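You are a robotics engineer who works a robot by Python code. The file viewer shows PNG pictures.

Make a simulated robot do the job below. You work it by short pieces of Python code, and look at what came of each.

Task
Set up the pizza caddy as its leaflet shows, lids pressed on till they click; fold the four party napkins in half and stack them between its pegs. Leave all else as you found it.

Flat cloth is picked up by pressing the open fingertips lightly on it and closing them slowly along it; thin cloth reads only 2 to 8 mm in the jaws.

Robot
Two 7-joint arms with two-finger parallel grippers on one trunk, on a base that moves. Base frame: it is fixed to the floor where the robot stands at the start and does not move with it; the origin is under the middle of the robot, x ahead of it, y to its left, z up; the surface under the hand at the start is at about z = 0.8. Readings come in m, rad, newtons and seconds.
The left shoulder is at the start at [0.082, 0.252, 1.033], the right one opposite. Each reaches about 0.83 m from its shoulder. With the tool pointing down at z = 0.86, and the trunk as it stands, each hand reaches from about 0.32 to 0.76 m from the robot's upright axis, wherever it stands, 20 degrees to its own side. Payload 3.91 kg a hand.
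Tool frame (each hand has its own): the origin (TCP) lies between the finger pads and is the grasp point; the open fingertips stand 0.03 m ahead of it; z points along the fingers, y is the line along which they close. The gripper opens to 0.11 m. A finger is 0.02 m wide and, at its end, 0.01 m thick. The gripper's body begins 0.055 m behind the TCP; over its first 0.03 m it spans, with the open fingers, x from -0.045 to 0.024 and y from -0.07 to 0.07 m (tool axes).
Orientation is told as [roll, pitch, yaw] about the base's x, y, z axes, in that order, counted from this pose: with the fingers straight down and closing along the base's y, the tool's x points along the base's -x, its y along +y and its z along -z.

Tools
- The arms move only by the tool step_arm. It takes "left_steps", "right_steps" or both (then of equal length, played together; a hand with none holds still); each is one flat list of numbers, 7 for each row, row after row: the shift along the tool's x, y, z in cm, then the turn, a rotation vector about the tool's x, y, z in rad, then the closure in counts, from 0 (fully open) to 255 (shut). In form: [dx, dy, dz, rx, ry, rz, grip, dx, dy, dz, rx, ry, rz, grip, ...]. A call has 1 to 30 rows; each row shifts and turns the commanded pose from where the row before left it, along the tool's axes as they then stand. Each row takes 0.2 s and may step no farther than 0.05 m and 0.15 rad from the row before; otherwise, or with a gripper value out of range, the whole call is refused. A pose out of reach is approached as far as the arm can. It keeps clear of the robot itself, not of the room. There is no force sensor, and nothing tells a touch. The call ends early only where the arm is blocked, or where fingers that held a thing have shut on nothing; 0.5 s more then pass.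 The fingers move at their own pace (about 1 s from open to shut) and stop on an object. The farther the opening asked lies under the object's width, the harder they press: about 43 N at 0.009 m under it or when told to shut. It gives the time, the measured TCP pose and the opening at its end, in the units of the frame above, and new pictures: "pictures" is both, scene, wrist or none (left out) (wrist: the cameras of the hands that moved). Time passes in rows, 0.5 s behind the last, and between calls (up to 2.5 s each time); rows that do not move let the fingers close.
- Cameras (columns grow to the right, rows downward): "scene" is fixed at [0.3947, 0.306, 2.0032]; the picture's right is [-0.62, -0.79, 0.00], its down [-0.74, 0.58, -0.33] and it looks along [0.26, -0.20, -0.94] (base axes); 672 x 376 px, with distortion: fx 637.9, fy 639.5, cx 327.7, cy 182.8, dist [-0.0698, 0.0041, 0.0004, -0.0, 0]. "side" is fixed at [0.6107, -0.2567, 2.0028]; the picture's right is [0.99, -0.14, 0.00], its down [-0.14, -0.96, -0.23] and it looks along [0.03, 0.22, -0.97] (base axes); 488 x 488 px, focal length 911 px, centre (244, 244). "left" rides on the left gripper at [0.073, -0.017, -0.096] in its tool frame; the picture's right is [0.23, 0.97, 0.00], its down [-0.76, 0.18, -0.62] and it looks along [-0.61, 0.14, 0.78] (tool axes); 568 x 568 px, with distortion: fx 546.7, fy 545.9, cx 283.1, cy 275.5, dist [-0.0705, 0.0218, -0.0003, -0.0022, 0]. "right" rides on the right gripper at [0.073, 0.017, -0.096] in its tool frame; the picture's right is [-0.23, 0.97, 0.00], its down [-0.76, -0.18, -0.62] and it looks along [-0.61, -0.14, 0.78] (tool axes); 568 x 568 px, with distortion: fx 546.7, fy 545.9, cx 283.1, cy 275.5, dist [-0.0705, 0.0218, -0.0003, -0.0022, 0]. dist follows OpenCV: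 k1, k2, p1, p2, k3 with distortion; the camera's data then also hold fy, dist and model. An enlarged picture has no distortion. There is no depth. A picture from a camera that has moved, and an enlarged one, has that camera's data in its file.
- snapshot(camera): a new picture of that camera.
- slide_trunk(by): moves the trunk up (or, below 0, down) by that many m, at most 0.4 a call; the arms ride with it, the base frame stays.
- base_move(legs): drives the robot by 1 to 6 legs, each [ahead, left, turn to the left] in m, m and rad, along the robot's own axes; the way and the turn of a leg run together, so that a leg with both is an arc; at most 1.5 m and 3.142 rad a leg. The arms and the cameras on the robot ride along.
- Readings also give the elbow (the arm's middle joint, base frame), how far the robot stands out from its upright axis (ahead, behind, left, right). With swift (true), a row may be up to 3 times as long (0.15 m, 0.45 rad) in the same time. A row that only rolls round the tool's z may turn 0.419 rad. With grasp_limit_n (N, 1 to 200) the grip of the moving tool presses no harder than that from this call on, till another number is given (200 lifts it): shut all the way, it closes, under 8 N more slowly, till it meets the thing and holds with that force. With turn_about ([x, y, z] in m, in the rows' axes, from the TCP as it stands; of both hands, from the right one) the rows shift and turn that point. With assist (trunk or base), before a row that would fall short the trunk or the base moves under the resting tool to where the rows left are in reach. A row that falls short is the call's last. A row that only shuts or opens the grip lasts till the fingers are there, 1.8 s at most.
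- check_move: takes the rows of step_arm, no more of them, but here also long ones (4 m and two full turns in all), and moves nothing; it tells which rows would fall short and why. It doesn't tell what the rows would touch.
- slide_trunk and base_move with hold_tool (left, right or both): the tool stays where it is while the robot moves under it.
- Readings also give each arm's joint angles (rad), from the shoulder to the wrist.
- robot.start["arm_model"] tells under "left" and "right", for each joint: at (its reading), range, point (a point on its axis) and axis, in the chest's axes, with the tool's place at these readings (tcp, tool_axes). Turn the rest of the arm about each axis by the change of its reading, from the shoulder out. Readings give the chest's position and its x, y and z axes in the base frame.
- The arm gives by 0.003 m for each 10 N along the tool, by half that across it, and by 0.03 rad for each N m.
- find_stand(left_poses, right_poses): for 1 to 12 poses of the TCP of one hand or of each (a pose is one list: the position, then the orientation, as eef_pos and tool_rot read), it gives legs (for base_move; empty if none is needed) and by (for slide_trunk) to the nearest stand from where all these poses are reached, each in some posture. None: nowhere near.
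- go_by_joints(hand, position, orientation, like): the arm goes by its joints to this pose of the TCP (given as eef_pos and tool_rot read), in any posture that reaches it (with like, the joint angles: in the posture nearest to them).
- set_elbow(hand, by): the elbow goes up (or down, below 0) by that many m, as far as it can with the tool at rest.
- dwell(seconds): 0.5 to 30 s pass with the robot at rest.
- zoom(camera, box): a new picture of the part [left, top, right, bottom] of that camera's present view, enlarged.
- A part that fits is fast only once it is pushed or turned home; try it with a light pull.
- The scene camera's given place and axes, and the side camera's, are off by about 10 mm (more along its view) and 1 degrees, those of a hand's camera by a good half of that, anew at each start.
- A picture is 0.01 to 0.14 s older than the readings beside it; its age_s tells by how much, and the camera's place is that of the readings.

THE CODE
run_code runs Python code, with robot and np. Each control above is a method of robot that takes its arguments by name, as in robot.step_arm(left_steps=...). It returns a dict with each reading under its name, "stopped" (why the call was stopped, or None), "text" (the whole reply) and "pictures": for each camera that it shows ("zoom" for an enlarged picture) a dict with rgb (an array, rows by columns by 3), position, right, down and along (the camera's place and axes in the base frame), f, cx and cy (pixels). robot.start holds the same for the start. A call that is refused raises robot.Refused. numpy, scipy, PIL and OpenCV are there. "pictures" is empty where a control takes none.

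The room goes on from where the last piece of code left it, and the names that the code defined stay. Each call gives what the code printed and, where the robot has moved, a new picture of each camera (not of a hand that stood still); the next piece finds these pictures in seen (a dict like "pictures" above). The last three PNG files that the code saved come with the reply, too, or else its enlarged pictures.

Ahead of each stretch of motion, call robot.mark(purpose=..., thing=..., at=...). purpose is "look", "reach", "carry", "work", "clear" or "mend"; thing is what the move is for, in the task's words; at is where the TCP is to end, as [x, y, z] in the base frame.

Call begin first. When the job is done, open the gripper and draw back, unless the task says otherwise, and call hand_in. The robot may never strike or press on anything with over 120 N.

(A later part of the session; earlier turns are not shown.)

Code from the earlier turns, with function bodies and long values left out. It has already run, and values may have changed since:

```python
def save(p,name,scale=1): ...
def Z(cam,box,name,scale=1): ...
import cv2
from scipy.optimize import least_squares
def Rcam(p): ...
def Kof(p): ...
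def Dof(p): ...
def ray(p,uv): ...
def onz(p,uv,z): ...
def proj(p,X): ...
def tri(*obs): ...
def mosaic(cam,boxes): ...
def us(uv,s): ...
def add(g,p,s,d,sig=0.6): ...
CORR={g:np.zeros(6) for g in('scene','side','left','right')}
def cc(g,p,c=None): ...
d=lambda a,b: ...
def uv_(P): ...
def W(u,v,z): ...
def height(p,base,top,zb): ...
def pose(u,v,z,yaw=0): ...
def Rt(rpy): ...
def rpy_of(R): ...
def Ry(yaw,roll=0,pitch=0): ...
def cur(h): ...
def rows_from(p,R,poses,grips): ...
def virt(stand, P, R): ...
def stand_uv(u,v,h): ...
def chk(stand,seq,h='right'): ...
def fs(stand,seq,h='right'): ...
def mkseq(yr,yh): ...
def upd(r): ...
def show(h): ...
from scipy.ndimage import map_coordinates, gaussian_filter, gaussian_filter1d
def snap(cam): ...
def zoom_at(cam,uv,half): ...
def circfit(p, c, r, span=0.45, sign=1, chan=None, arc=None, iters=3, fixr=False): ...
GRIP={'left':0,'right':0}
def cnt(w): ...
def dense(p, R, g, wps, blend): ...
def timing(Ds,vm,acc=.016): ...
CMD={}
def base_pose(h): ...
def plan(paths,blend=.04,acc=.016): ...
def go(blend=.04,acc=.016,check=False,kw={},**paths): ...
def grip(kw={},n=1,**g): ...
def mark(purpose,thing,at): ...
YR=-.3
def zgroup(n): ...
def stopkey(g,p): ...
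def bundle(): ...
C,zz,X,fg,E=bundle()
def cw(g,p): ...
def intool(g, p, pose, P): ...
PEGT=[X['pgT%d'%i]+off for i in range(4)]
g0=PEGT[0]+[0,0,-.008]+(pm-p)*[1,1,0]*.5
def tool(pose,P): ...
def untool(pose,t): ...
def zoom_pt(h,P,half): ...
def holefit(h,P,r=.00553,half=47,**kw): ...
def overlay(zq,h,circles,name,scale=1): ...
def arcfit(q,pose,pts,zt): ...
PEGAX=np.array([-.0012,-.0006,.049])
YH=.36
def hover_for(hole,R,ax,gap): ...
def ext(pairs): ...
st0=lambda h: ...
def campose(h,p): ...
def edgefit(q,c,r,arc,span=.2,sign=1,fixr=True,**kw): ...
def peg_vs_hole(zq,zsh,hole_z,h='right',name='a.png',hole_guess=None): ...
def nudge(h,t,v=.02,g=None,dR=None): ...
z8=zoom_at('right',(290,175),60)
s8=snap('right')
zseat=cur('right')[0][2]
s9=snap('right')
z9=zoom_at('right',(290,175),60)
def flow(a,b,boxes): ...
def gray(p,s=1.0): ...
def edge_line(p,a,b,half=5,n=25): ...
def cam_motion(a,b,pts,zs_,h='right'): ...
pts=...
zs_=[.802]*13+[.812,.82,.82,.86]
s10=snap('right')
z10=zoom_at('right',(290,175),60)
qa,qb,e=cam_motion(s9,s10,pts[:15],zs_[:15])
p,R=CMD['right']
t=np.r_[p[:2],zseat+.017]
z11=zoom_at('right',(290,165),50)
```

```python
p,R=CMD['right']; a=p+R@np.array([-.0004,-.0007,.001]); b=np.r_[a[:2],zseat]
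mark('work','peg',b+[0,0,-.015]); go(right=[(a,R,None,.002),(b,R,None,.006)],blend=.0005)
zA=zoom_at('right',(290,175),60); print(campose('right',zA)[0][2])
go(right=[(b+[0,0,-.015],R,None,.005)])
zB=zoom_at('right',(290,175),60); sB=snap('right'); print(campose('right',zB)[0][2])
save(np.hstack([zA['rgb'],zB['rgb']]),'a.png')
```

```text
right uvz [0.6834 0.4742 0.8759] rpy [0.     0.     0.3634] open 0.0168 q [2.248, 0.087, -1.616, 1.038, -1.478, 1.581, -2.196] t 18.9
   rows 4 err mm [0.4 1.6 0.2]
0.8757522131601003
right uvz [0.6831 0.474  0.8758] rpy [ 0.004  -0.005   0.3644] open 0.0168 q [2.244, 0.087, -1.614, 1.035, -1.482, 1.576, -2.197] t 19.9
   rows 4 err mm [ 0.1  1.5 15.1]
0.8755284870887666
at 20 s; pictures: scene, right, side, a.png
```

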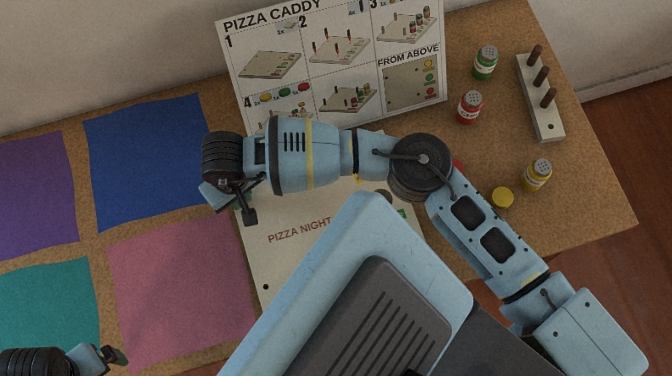

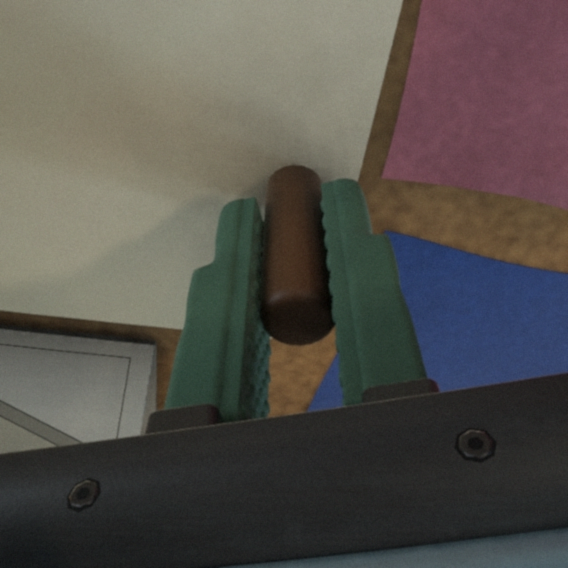

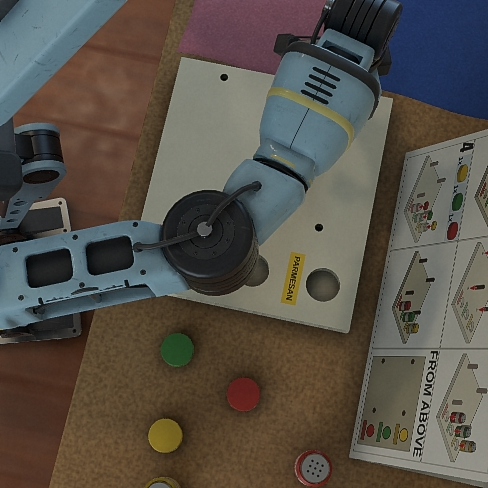

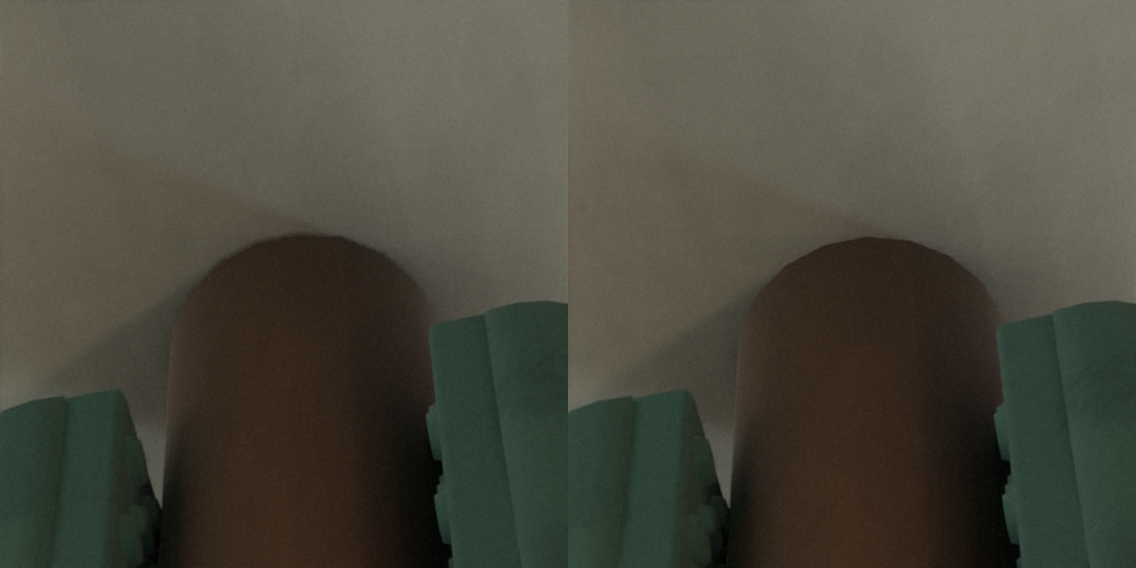

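```python
p,R=CMD['right']; t=np.r_[p[:2],zseat+.0015]
mark('work','peg',t); go(right=[(t,R,None,.008)])
zC=zoom_at('right',(290,175),60); print(campose('right',zC)[0][2]); save(np.hstack([zB['rgb'],zC['rgb']]),'a.png')
```

```text
right uvz [0.6836 0.4739 0.8764] rpy [0.     0.002  0.3644] open 0.0168 q [2.26, 0.086, -1.637, 1.038, -1.457, 1.571, -2.197] t 20.8
   rows 3 err mm [ 0.6  1.4 -0.8]
0.876537414140797
at 21 s; pictures: scene, side, a.png
```

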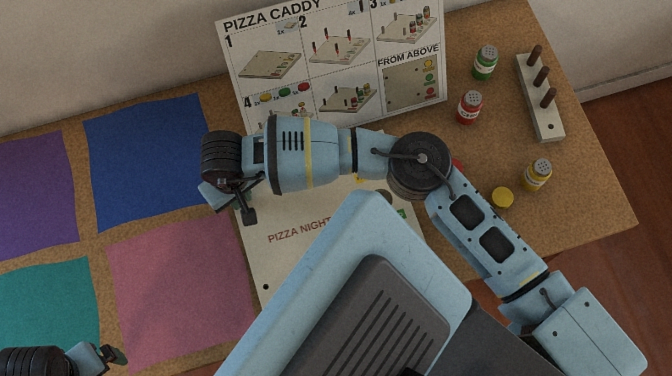

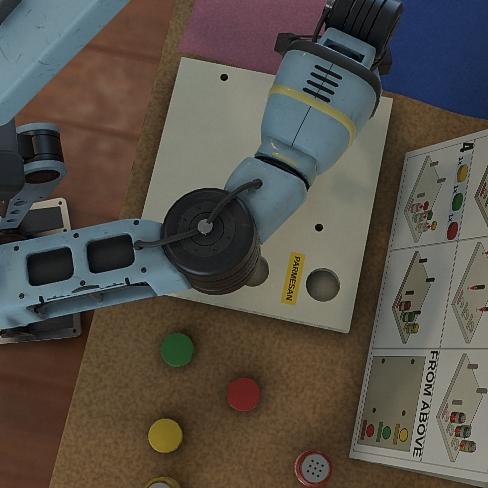

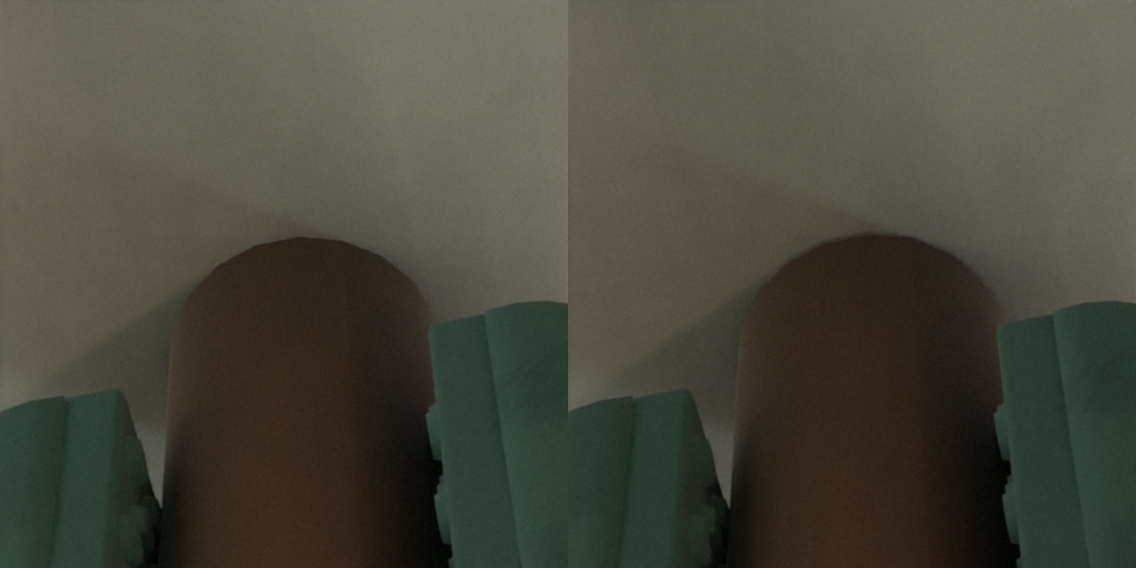

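```python
p,R=CMD['right']; t=np.r_[p[:2],zseat-.004]
mark('work','peg',t); go(right=[(t,R,None,.005)])
HOLEOFF={'hFL':cur('right')[0]+R@PEGAX-X['hFL']}; print(uv_(HOLEOFF['hFL']))
def fetch_peg(i,yr=YR):
    p,R=CMD['right']; g=PEGT[i]+[0,0,-.008]+(g0-PEGT[0])*[1,1,0]+W(.0005,0,0)
    mark('clear','peg',np.r_[p[:2],.95]); 
    r=upd(robot.step_arm(right_steps=[0,0,0,0,0,0,200, 0,0,-.3,0,0,0,150])); GRIP['right']=150; CMD['right']=(p+[0,0,.003],R)
    path=[(np.r_[p[:2],.955],R),(np.r_[g[:2],.955],Ry(yr)),(g,Ry(yr),None,.025)]
    c=go(right=path,check=True,blend=.035); print(c)
    if 'every' in c[1]:
        mark('reach','peg',g); go(right=path,blend=.035)
    return g
g1=fetch_peg(1)
```

```text
right uvz [0.6831 0.4743 0.8757] rpy [ 0.002  -0.002   0.3634] open 0.0168 q [2.258, 0.086, -1.637, 1.038, -1.459, 1.567, -2.197] t 21.4
   rows 2 err mm [0.1 1.8 4. ]
[-0.0012  0.0027 -0.002 ]
(21, 'every row is in reach')
right uvz [ 0.7062 -0.1766  0.8745] rpy [-0.002   0.002  -0.3006] open 0.0458 q [2.274, 1.585, -1.59, 1.518, -1.578, 1.667, -2.548] t 27.3
   rows 21 err mm [ 1.5  1.6 -0.2]
at 27 s; pictures: scene, right, side
```

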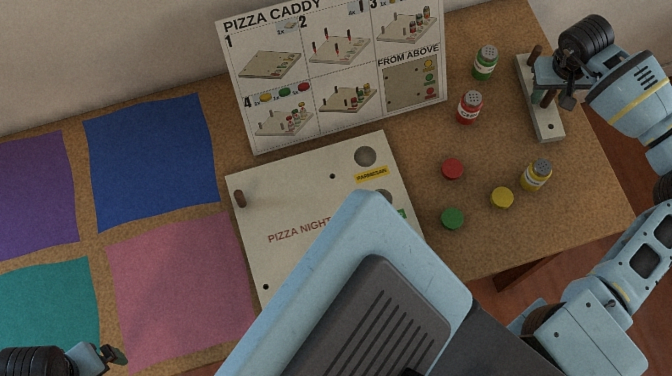

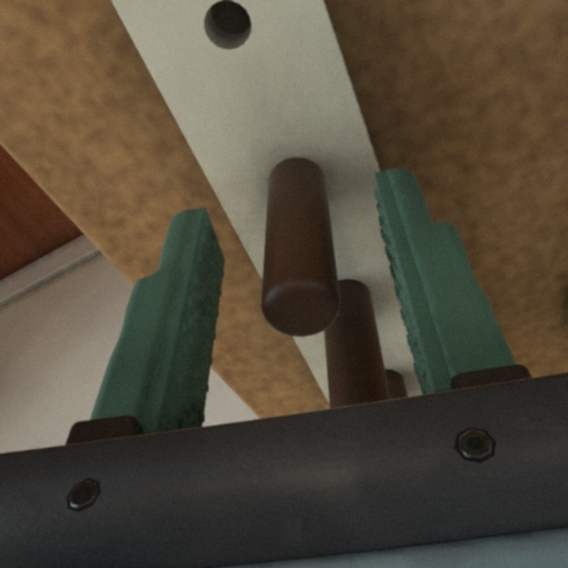

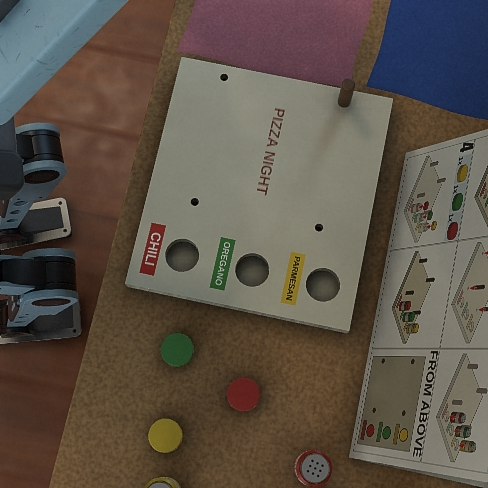

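```python
def carry_peg(hole,ax,yh=YH,off=np.zeros(3)):
    p,R=CMD['right']; h1=hover_for(X[hole]+off,Ry(yh),ax,.025)
    path=[(p+[0,0,.02],R,None,.014),(np.r_[p[:2],.965],R),(np.r_[h1[:2],.965],Ry(yh)),(h1,Ry(yh),None,.03)]
    c=go(right=path,check=True,blend=[.005,.045,.045,0]); print(c)
    if 'every' in c[1]:
        mark('carry','peg',h1); go(right=path,blend=[.005,.045,.045,0])
grip(right=255); zg=cur('right')[0][2]; ZSH=.049+zg-.8736
PEGAX=np.array([.0003,-.0002,ZSH])
carry_peg('hNL',PEGAX,off=W(-.002,.001,0))
zh=zoom_at('right',(290,160),60); save(zh,'b.png')
```

```text
right uvz [ 0.7062 -0.1767  0.8746] rpy [-0.002   0.002  -0.3006] open 0.0168 q [2.274, 1.585, -1.59, 1.518, -1.578, 1.667, -2.548] t 28.0
(21, 'every row is in reach')
right uvz [0.5155 0.4747 0.9031] rpy [0.005  0.004  0.3574] open 0.0168 q [2.346, 0.126, -1.606, 1.63, -1.386, 1.545, -1.641] t 32.6
   rows 21 err mm [ 1.4  1.6 -0.6]
at 33 s; pictures: scene, right, side, b.png
```

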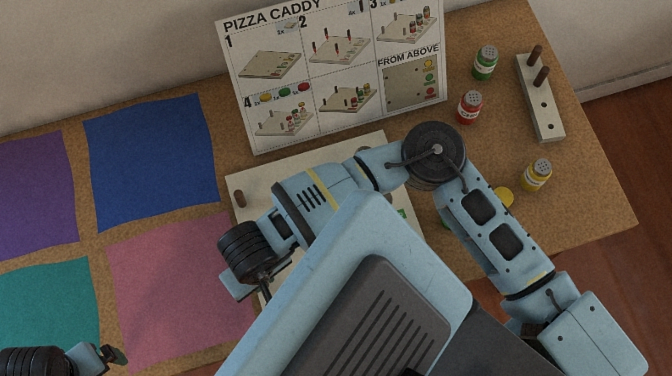

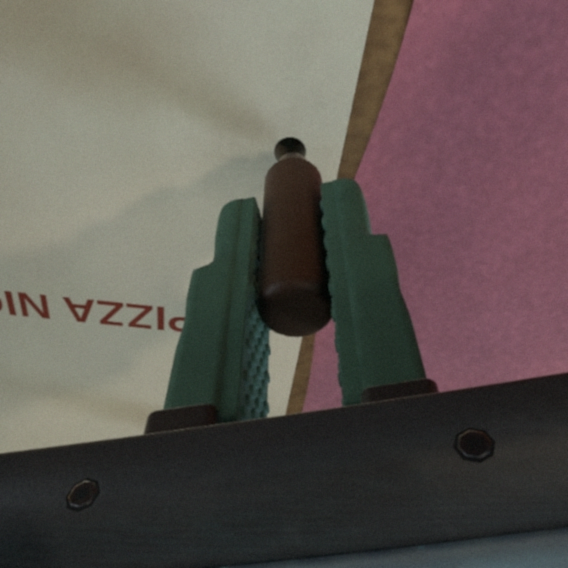

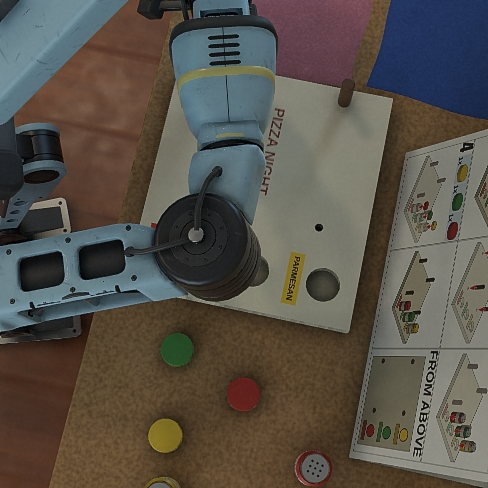

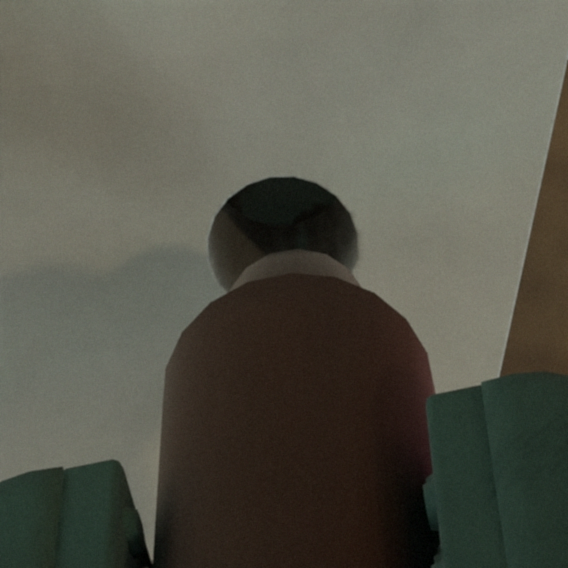

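```python
ts,tt,tc,tc2,ps=peg_vs_hole(zh,ZSH,X['hNL'][2]-.001,hole_guess=(284,246))
```

```text
shoulder [ 0.0006 -0.0002  0.05  ] tip [ 0.0006 -0.0003  0.062 ] hole [-0.0004 -0.0014  0.0755] 0.00559 by radius [ 0.0008 -0.0011  0.0729] res [0. 0. 0.]
at 33 s; pictures: a.png
```

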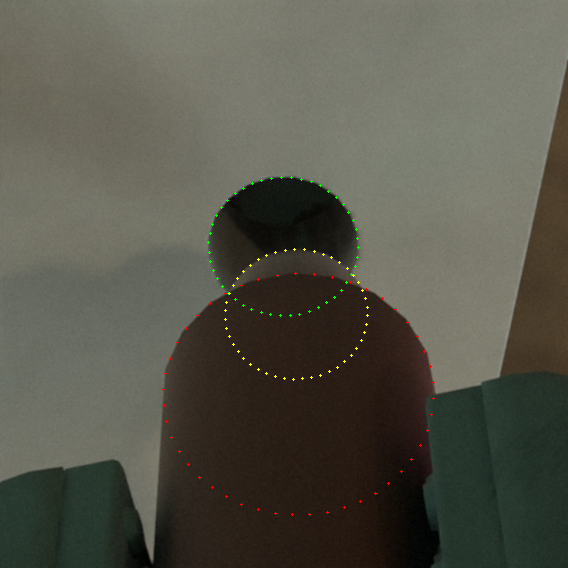

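```python
dd=[-.0005,-.001,.0098]
mark('carry','peg',untool(CMD['right'],dd)); nudge('right',dd)
zh=zoom_at('right',(290,160),50); ts,tt,tc,tc2,ps=peg_vs_hole(zh,ZSH,X['hNL'][2]-.0005)
```

```text
right uvz [0.5158 0.4739 0.8936] rpy [0.005  0.004  0.3574] open 0.0168 q [2.346, 0.127, -1.632, 1.637, -1.388, 1.518, -1.639] t 33.5
   rows 2 err mm [ 0.9  1.5 -0.3]
shoulder [ 0.0006 -0.0002  0.05  ] tip [ 0.0006 -0.0002  0.062 ] hole [-0.0003 -0.0002  0.0654] 0.00565 by radius [0.0018 0.0002 0.0612] res [0. 0. 0.]
at 33 s; pictures: scene, right, side, a.png
```

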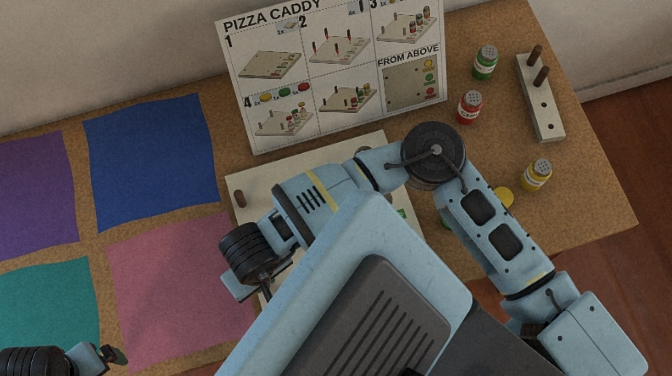

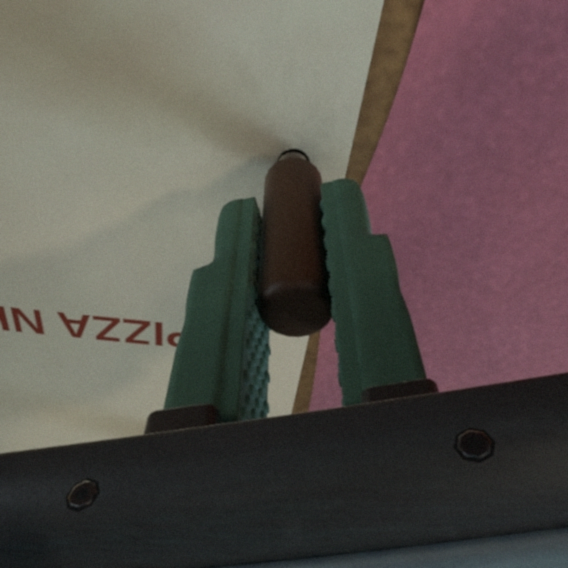

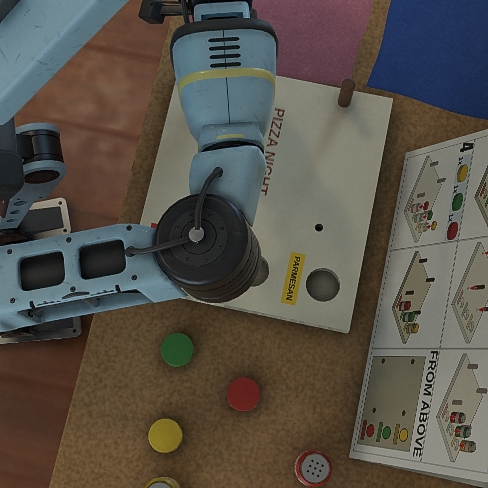

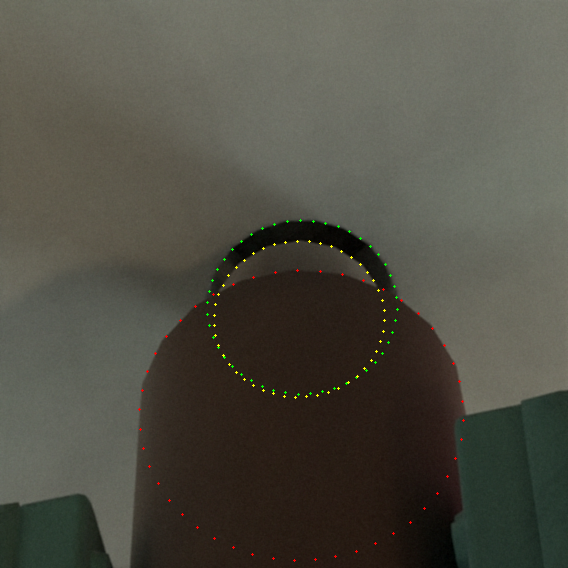

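```python
def press_peg(dx=0,dy=0,over=.008):
    p,R=CMD['right']; zs=.8757+ZSH-.049; a=p+R@np.array([dx,dy,.0015]); b=np.r_[a[:2],zs-over]
    mark('work','peg',b); go(right=[(a,R,None,.003),(b,R,None,.007)],blend=.0005)
    print('above expected seat, mm',(cur('right')[0][2]-zs)*1000)
    save(zoom_at('right',(290,175),60),'a.png'); return zs
zs2=press_peg(-.0003,0)
```

```text
right uvz [0.5167 0.4739 0.878 ] rpy [0.007  0.     0.3564] open 0.0168 q [2.318, 0.129, -1.649, 1.639, -1.417, 1.497, -1.639] t 34.4
   rows 4 err mm [1.4 1.4 9.3]
above expected seat, mm 1.2999999999999678
at 34 s; pictures: scene, right, side, a.png
```

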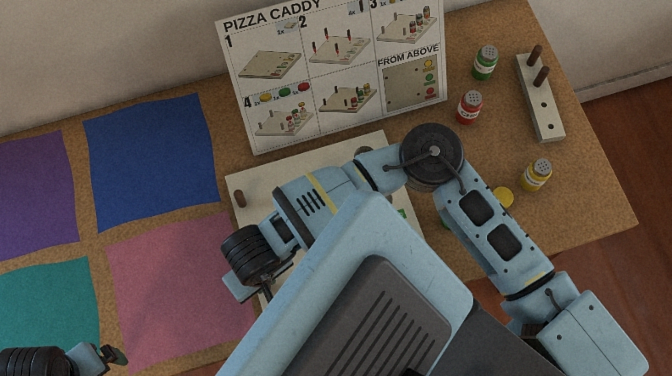

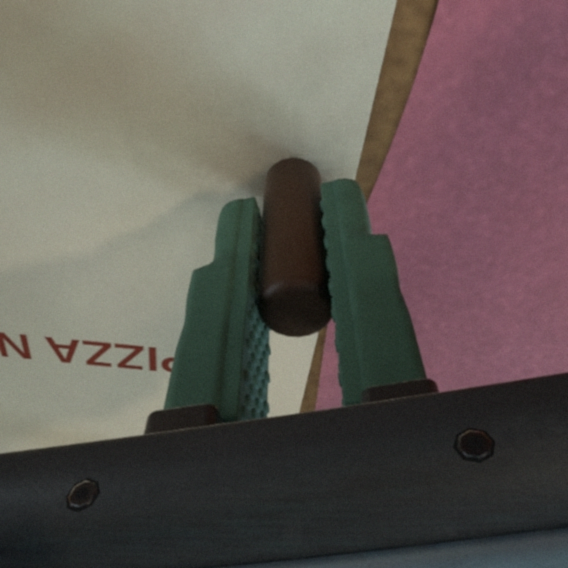

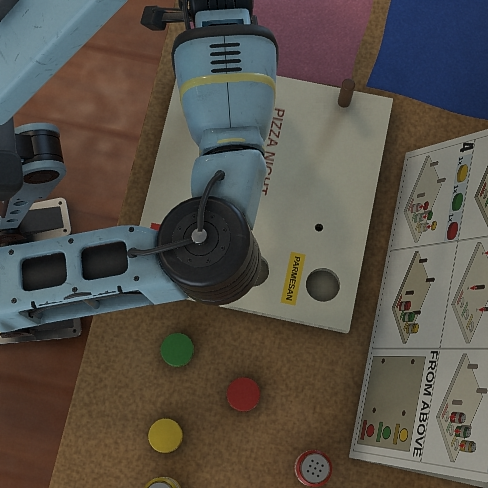

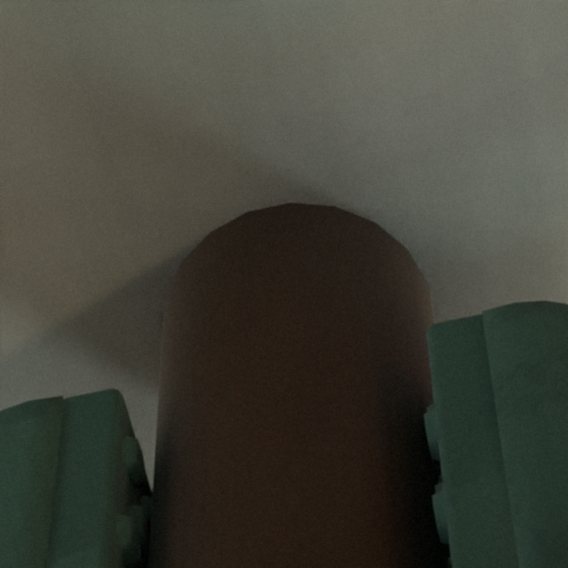

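```python
def release(h,thing,g_open,keep=.001):
    p,R=CMD[h]; up=max(0,cur(h)[0][2]-p[2]-keep); mark('clear',thing,p+[0,0,up])
    g=GRIP[h]; d=R.T@np.array([0,0,up])*100
    r=upd(robot.step_arm(**{h+'_steps':[*map(float,d),0,0,0,g, 0,0,0,0,0,0,round(g_open)]})); GRIP[h]=round(g_open); CMD[h]=(p+[0,0,up],R)
def fetch_peg(i,yr=YR,dp=np.zeros(3)):
    release('right','peg',150)
    p,R=CMD['right']; g=PEGT[i]+[0,0,-.008]+(g0-PEGT[0])*[1,1,0]+dp
    path=[(np.r_[p[:2],.955],R),(np.r_[g[:2],.955],Ry(yr)),(g,Ry(yr),None,.025)]
    c=go(right=path,check=True,blend=.035); print(c)
    if 'every' in c[1]:
        mark('reach','peg',g); go(right=path,blend=.035)
    return g
g2=fetch_peg(2)
```

```text
(22, 'every row is in reach')
right uvz [ 0.7554 -0.1842  0.874 ] rpy [-0.003   0.002  -0.2956] open 0.0458 q [2.347, 1.431, -1.693, 1.258, -1.567, 1.639, -2.658] t 40.0
   rows 22 err mm [ 1.6  1.5 -0.7]
at 40 s; pictures: scene, right, side
```

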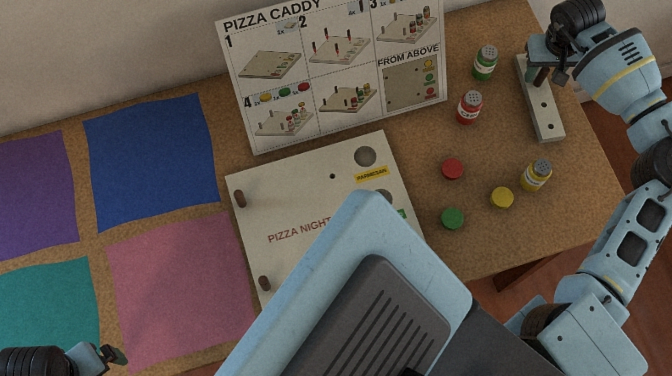

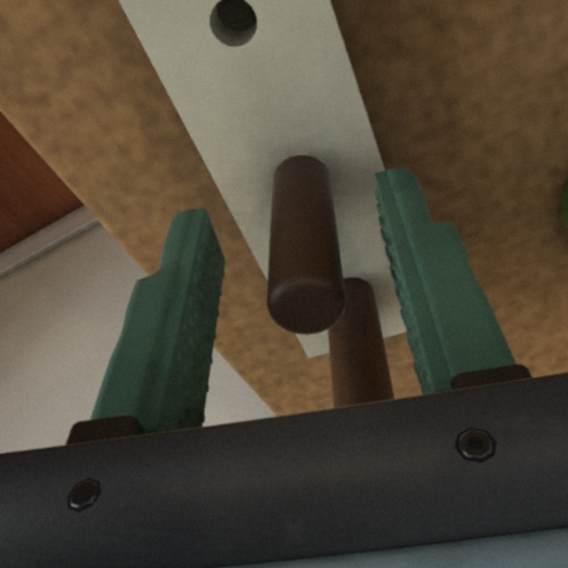

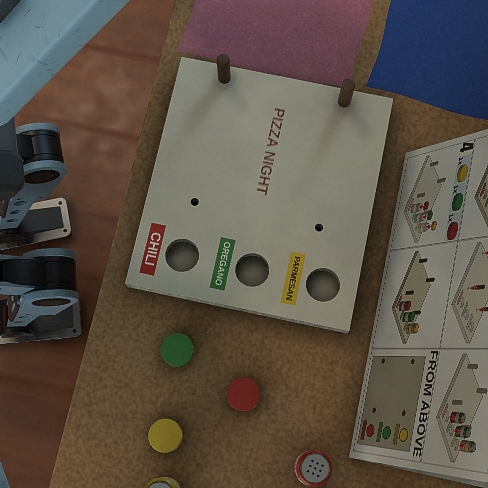

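```python
def close_at(h,t,g_mid,g=255,kw={}):
    p,R=CMD[h]; r=upd(robot.step_arm(**{h+'_steps':[*[float(x*100) for x in t],0,0,0,round(g_mid), 0,0,0,0,0,0,g]},**kw)); GRIP[h]=g; CMD[h]=(p+R@np.array(t),R); show(h); return r
close_at('right',[.0005,.002,0],185); zg=cur('right')[0][2]; ZSH=.049+zg-.8736
PEGAX=np.array([.0006,-.0002,ZSH])
carry_peg('hFR',PEGAX,yh=.2,off=W(-.001,0,0))
zh=zoom_at('right',(290,160),60); save(zh,'b.png')
```

```text
right uvz [ 0.7552 -0.1817  0.8738] rpy [-0.003   0.002  -0.2956] open 0.0168 q [2.346, 1.431, -1.691, 1.269, -1.567, 1.639, -2.649] t 40.6
(17, 'every row is in reach')
right uvz [0.6858 0.2894 0.9032] rpy [0.005  0.002  0.2004] open 0.0168 q [2.323, 0.658, -1.621, 1.639, -1.436, 1.606, -1.998] t 44.4
   rows 17 err mm [0.7 1.5 0.3]
at 44 s; pictures: scene, right, side, b.png
```

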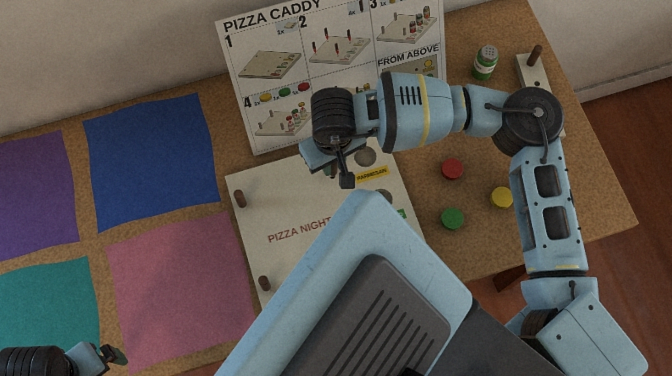

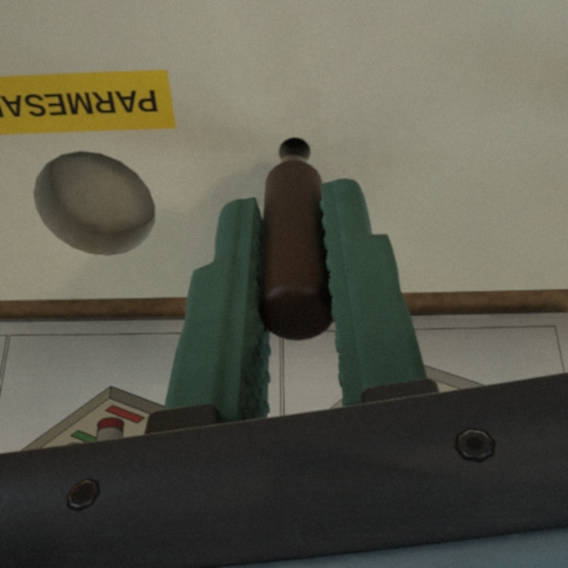

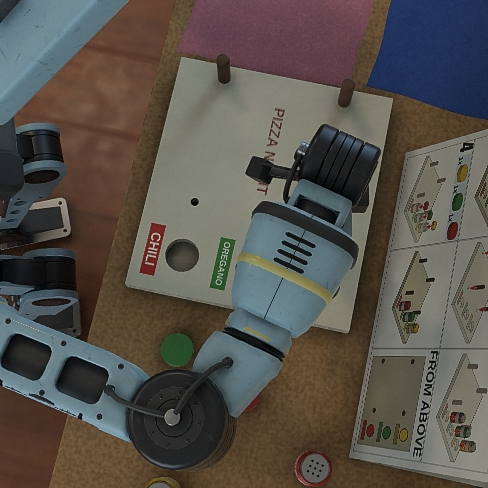

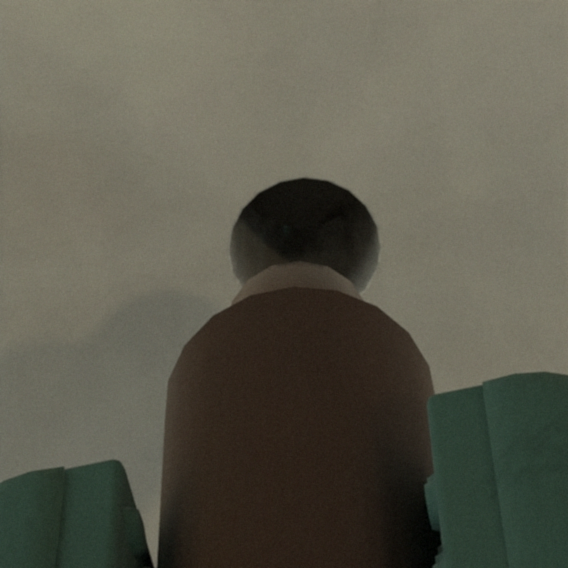

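```python
PEGAX[0]=0
ts,tt,tc,tc2,ps=peg_vs_hole(zh,ZSH,X['hFR'][2],hole_guess=(305,248))
zw=zoom_at('right',(95,203),75); q=cc('right',zw); c,rr,e,_=circfit(q,onz(q,(284,284),.8287),.022,span=.2); print('well',uv_(c),rr,e,uv_(X['wP']),'hole',uv_(untool(ps,tc)),uv_(X['hFR']))
overlay(zw,'right',[(c,rr,(0,255,0)),(c-[0,0,.015],rr,(255,0,0)),(c-[0,0,.02],rr,(0,0,255))],'b.png');
```

```text
shoulder [ 0.     -0.0002  0.0492] tip [ 0.0001 -0.0003  0.0612] hole [-0.0004  0.0002  0.0746] 0.00555 by radius [0.0002 0.0003 0.0733] res [0. 0. 0.]
well [0.7056 0.215  0.8287] 0.022556533772436504 6.477927561533356e-05 [0.7054 0.2127 0.8287] hole [0.6859 0.2904 0.8287] [0.6855 0.2877 0.8287]
at 44 s; pictures: a.png, b.png
```

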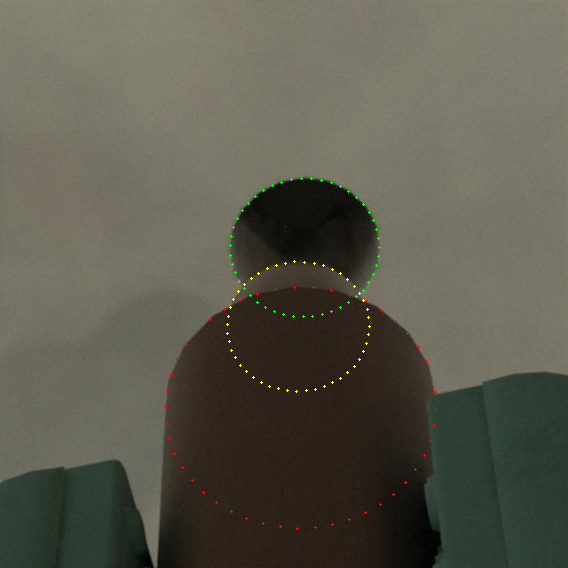

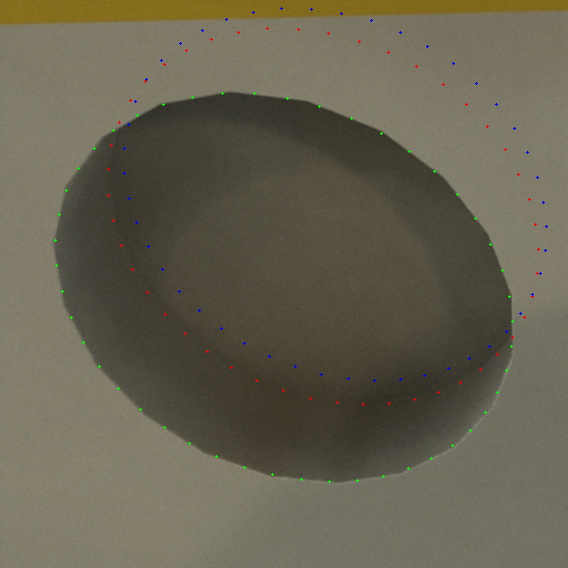

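```python
def insert_peg(dx,dy,over=.008):
    p,R=CMD['right']; zs=.8767+ZSH-.049; a=p+R@np.array([dx,dy,.006]); b=np.r_[a[:2],zs+.004]
    mark('work','peg',np.r_[a[:2],zs]); go(right=[(a,R,None,.008),(b,R,None,.007)],blend=.002)
    if cur('right')[0][2]-b[2]>.002: print('did not enter'); return False
    go(right=[(np.r_[a[:2],zs-over],R,None,.007)])
    print('above expected seat, mm',(cur('right')[0][2]-zs)*1000)
    save(zoom_at('right',(290,175),60),'a.png'); return True
insert_peg(-.0002,.0005)
```

```text
right uvz [0.6863 0.2902 0.8807] rpy [0.005  0.002  0.1984] open 0.0168 q [2.285, 0.66, -1.634, 1.648, -1.47, 1.571, -1.995] t 45.5
   rows 4 err mm [ 1.1  1.7 -0.2]
right uvz [0.6859 0.2901 0.8779] rpy [ 0.002  -0.002   0.1984] open 0.0168 q [2.276, 0.656, -1.635, 1.646, -1.478, 1.569, -1.995] t 46.2
   rows 2 err mm [0.8 1.7 9. ]
above expected seat, mm 1.0000000000000009
at 46 s; pictures: scene, right, side, a.png
```

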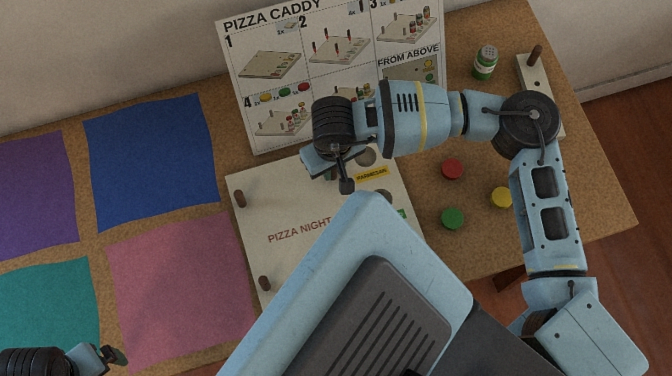

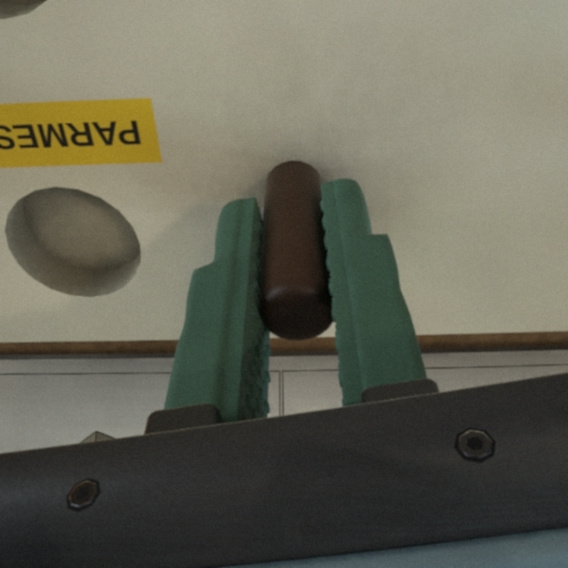

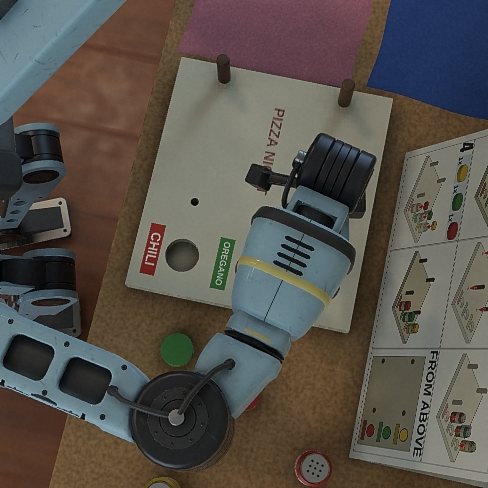

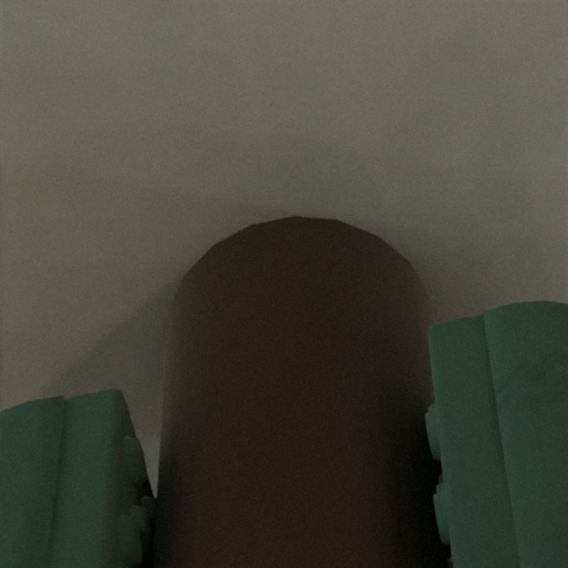

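```python
g3=fetch_peg(3,dp=Ry(YR)@np.array([.001,.002,0]))
```

```text
(18, 'every row is in reach')
right uvz [ 0.8035 -0.1888  0.8745] rpy [-0.002  -0.002  -0.2976] open 0.0458 q [2.271, 1.253, -1.639, 0.944, -1.567, 1.62, -2.793] t 51.0
   rows 18 err mm [ 0.9  1.6 -0.2]
at 51 s; pictures: scene, right, side
```

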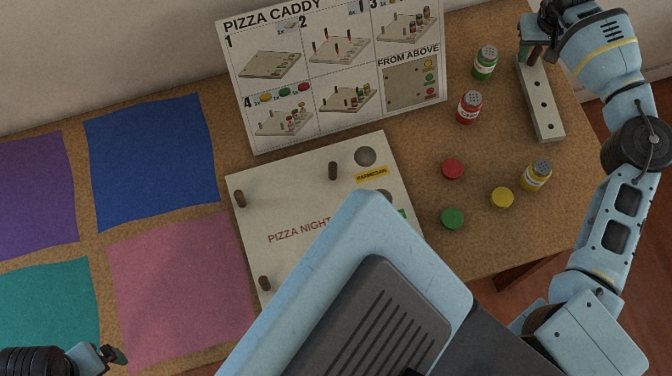

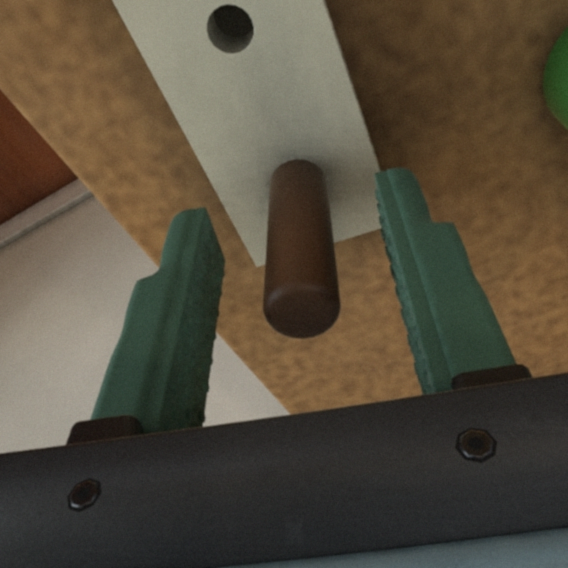

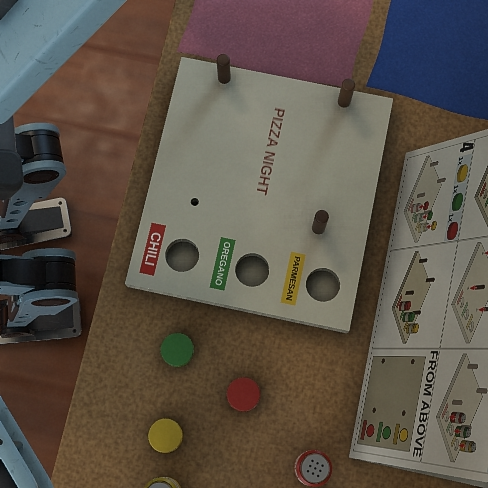

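```python
ZS={n:zoom_at('scene',uv,32) for n,uv in dict(O=(486,62),C=(470,106),P=(537,176),lY=(502,197),lR=(452,169),lG=(453,218)).items()}
ZD={n:zoom_at('side',uv,41) for n,uv in dict(C=(314,460),lY=(165,435),lR=(243,393),lG=(177,349)).items()}
save(np.vstack([np.hstack([ZS[k]['rgb'][:,147:525] for k in ks]) for ks in(('O','C','P'),('lY','lR','lG'))]),'c.png')
close_at('right',[0,.001,0],185); zg=cur('right')[0][2]; ZSH=.049+zg-.8736
PEGAX=np.array([.0002,-.0002,ZSH])
carry_peg('hNR',PEGAX,yh=.3,off=W(0,0,0))
zh=zoom_at('right',(290,160),60); save(zh,'b.png')
```

```text
right uvz [ 0.8037 -0.1881  0.8743] rpy [-0.002  -0.002  -0.2986] open 0.0168 q [2.271, 1.251, -1.639, 0.946, -1.567, 1.62, -2.789] t 51.9
(19, 'every row is in reach')
right uvz [0.5168 0.2896 0.9031] rpy [-0.002   0.      0.2994] open 0.0168 q [2.395, 0.679, -1.616, 2.208, -1.368, 1.546, -1.557] t 56.3
   rows 19 err mm [ 1.2  1.4 -0.3]
at 56 s; pictures: scene, right, side, c.png, b.png
```

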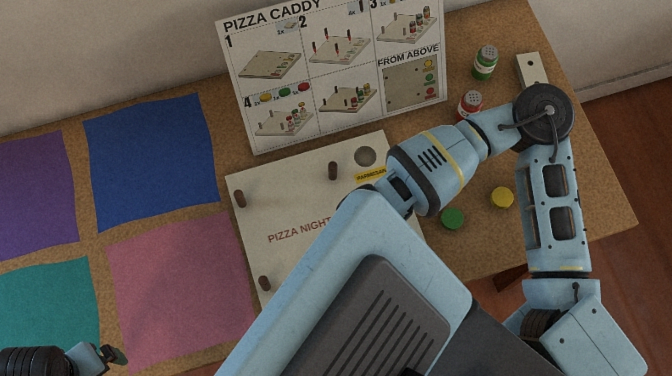

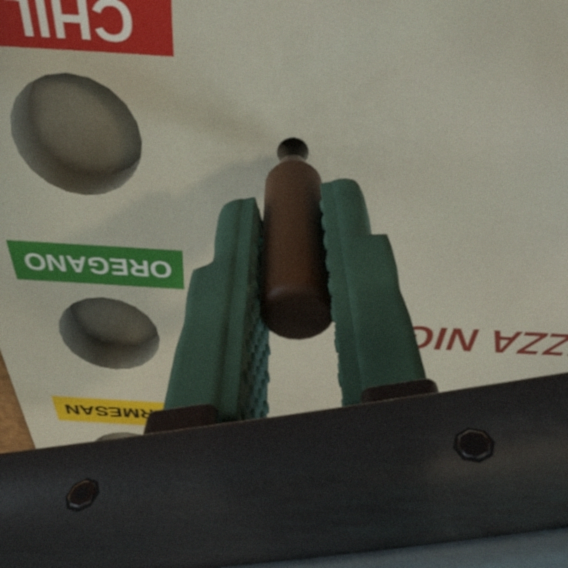

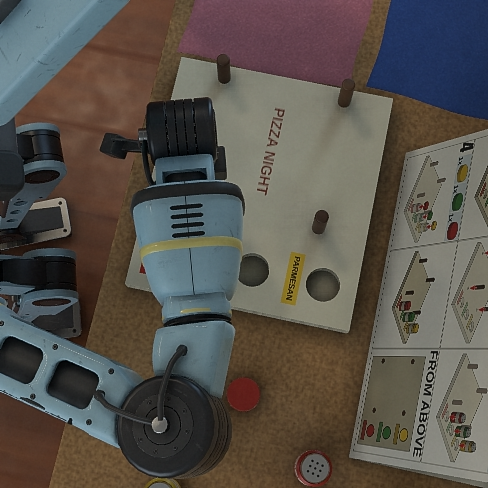

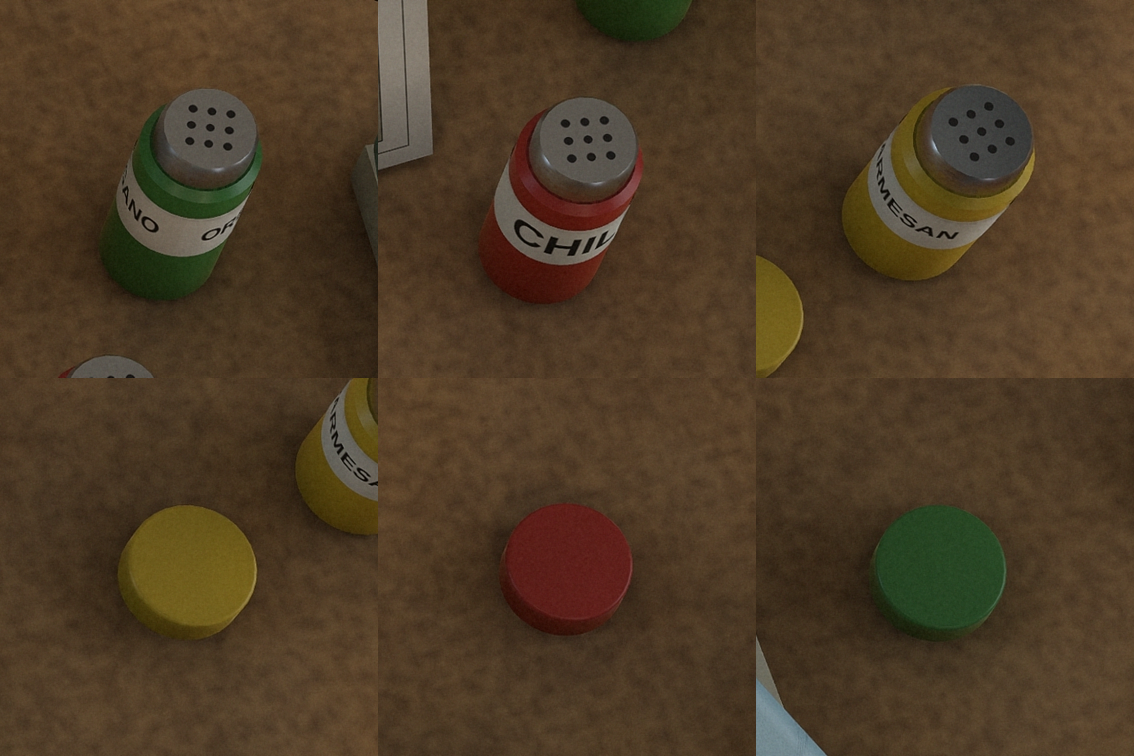

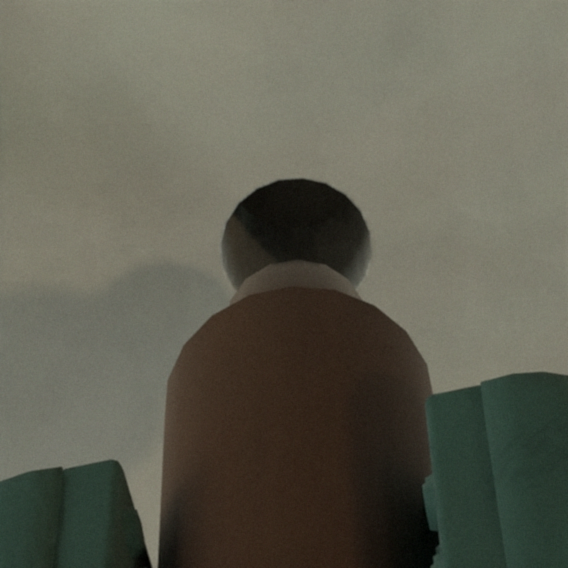

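```python
ts,tt,tc,tc2,ps=peg_vs_hole(zh,ZSH,X['hNR'][2],hole_guess=(296,249),name='b.png')
WELL={'P':c.copy()}
for n,uv,hf in(('C',(77,133),76),('O',(109,333),62)):
    zw=zoom_at('right',uv,hf); q=cc('right',zw); c_,rr,e,_=circfit(q,X['w'+n]+W(0,.002,0),.0225,span=.2); print(n,uv_(c_),rr,e,uv_(X['w'+n])); WELL[n]=c_
dxy=(.6*tc+.4*tc2-tt)[:2]; print(dxy)
if np.linalg.norm(dxy)<.0012: insert_peg(*dxy)
```

```text
shoulder [-0.0002 -0.0003  0.0497] tip [-0.     -0.0004  0.0617] hole [-0.0002 -0.0004  0.0744] 0.00554 by radius [ 0.0002 -0.0003  0.0735] res [0. 0. 0.]
C [0.5169 0.2143 0.8287] 0.022566993050576543 6.683522913934759e-05 [0.5155 0.213  0.8287]
O [0.6124 0.2137 0.8287] 0.022647904225363998 7.103034146664633e-05 [0.6103 0.2129 0.8287]
[-0.  0.]
right uvz [0.517  0.2902 0.8815] rpy [-0.002   0.      0.2994] open 0.0168 q [2.367, 0.677, -1.655, 2.218, -1.421, 1.513, -1.55] t 57.5
   rows 4 err mm [1.4 1.8 0.1]
right uvz [0.5166 0.29   0.8783] rpy [ 0.002  -0.01    0.2974] open 0.0168 q [2.356, 0.681, -1.656, 2.224, -1.44, 1.506, -1.546] t 58.1
   rows 2 err mm [1.  1.7 8.9]
above expected seat, mm 0.9000000000000119
at 58 s; pictures: scene, right, side, b.png, a.png
```

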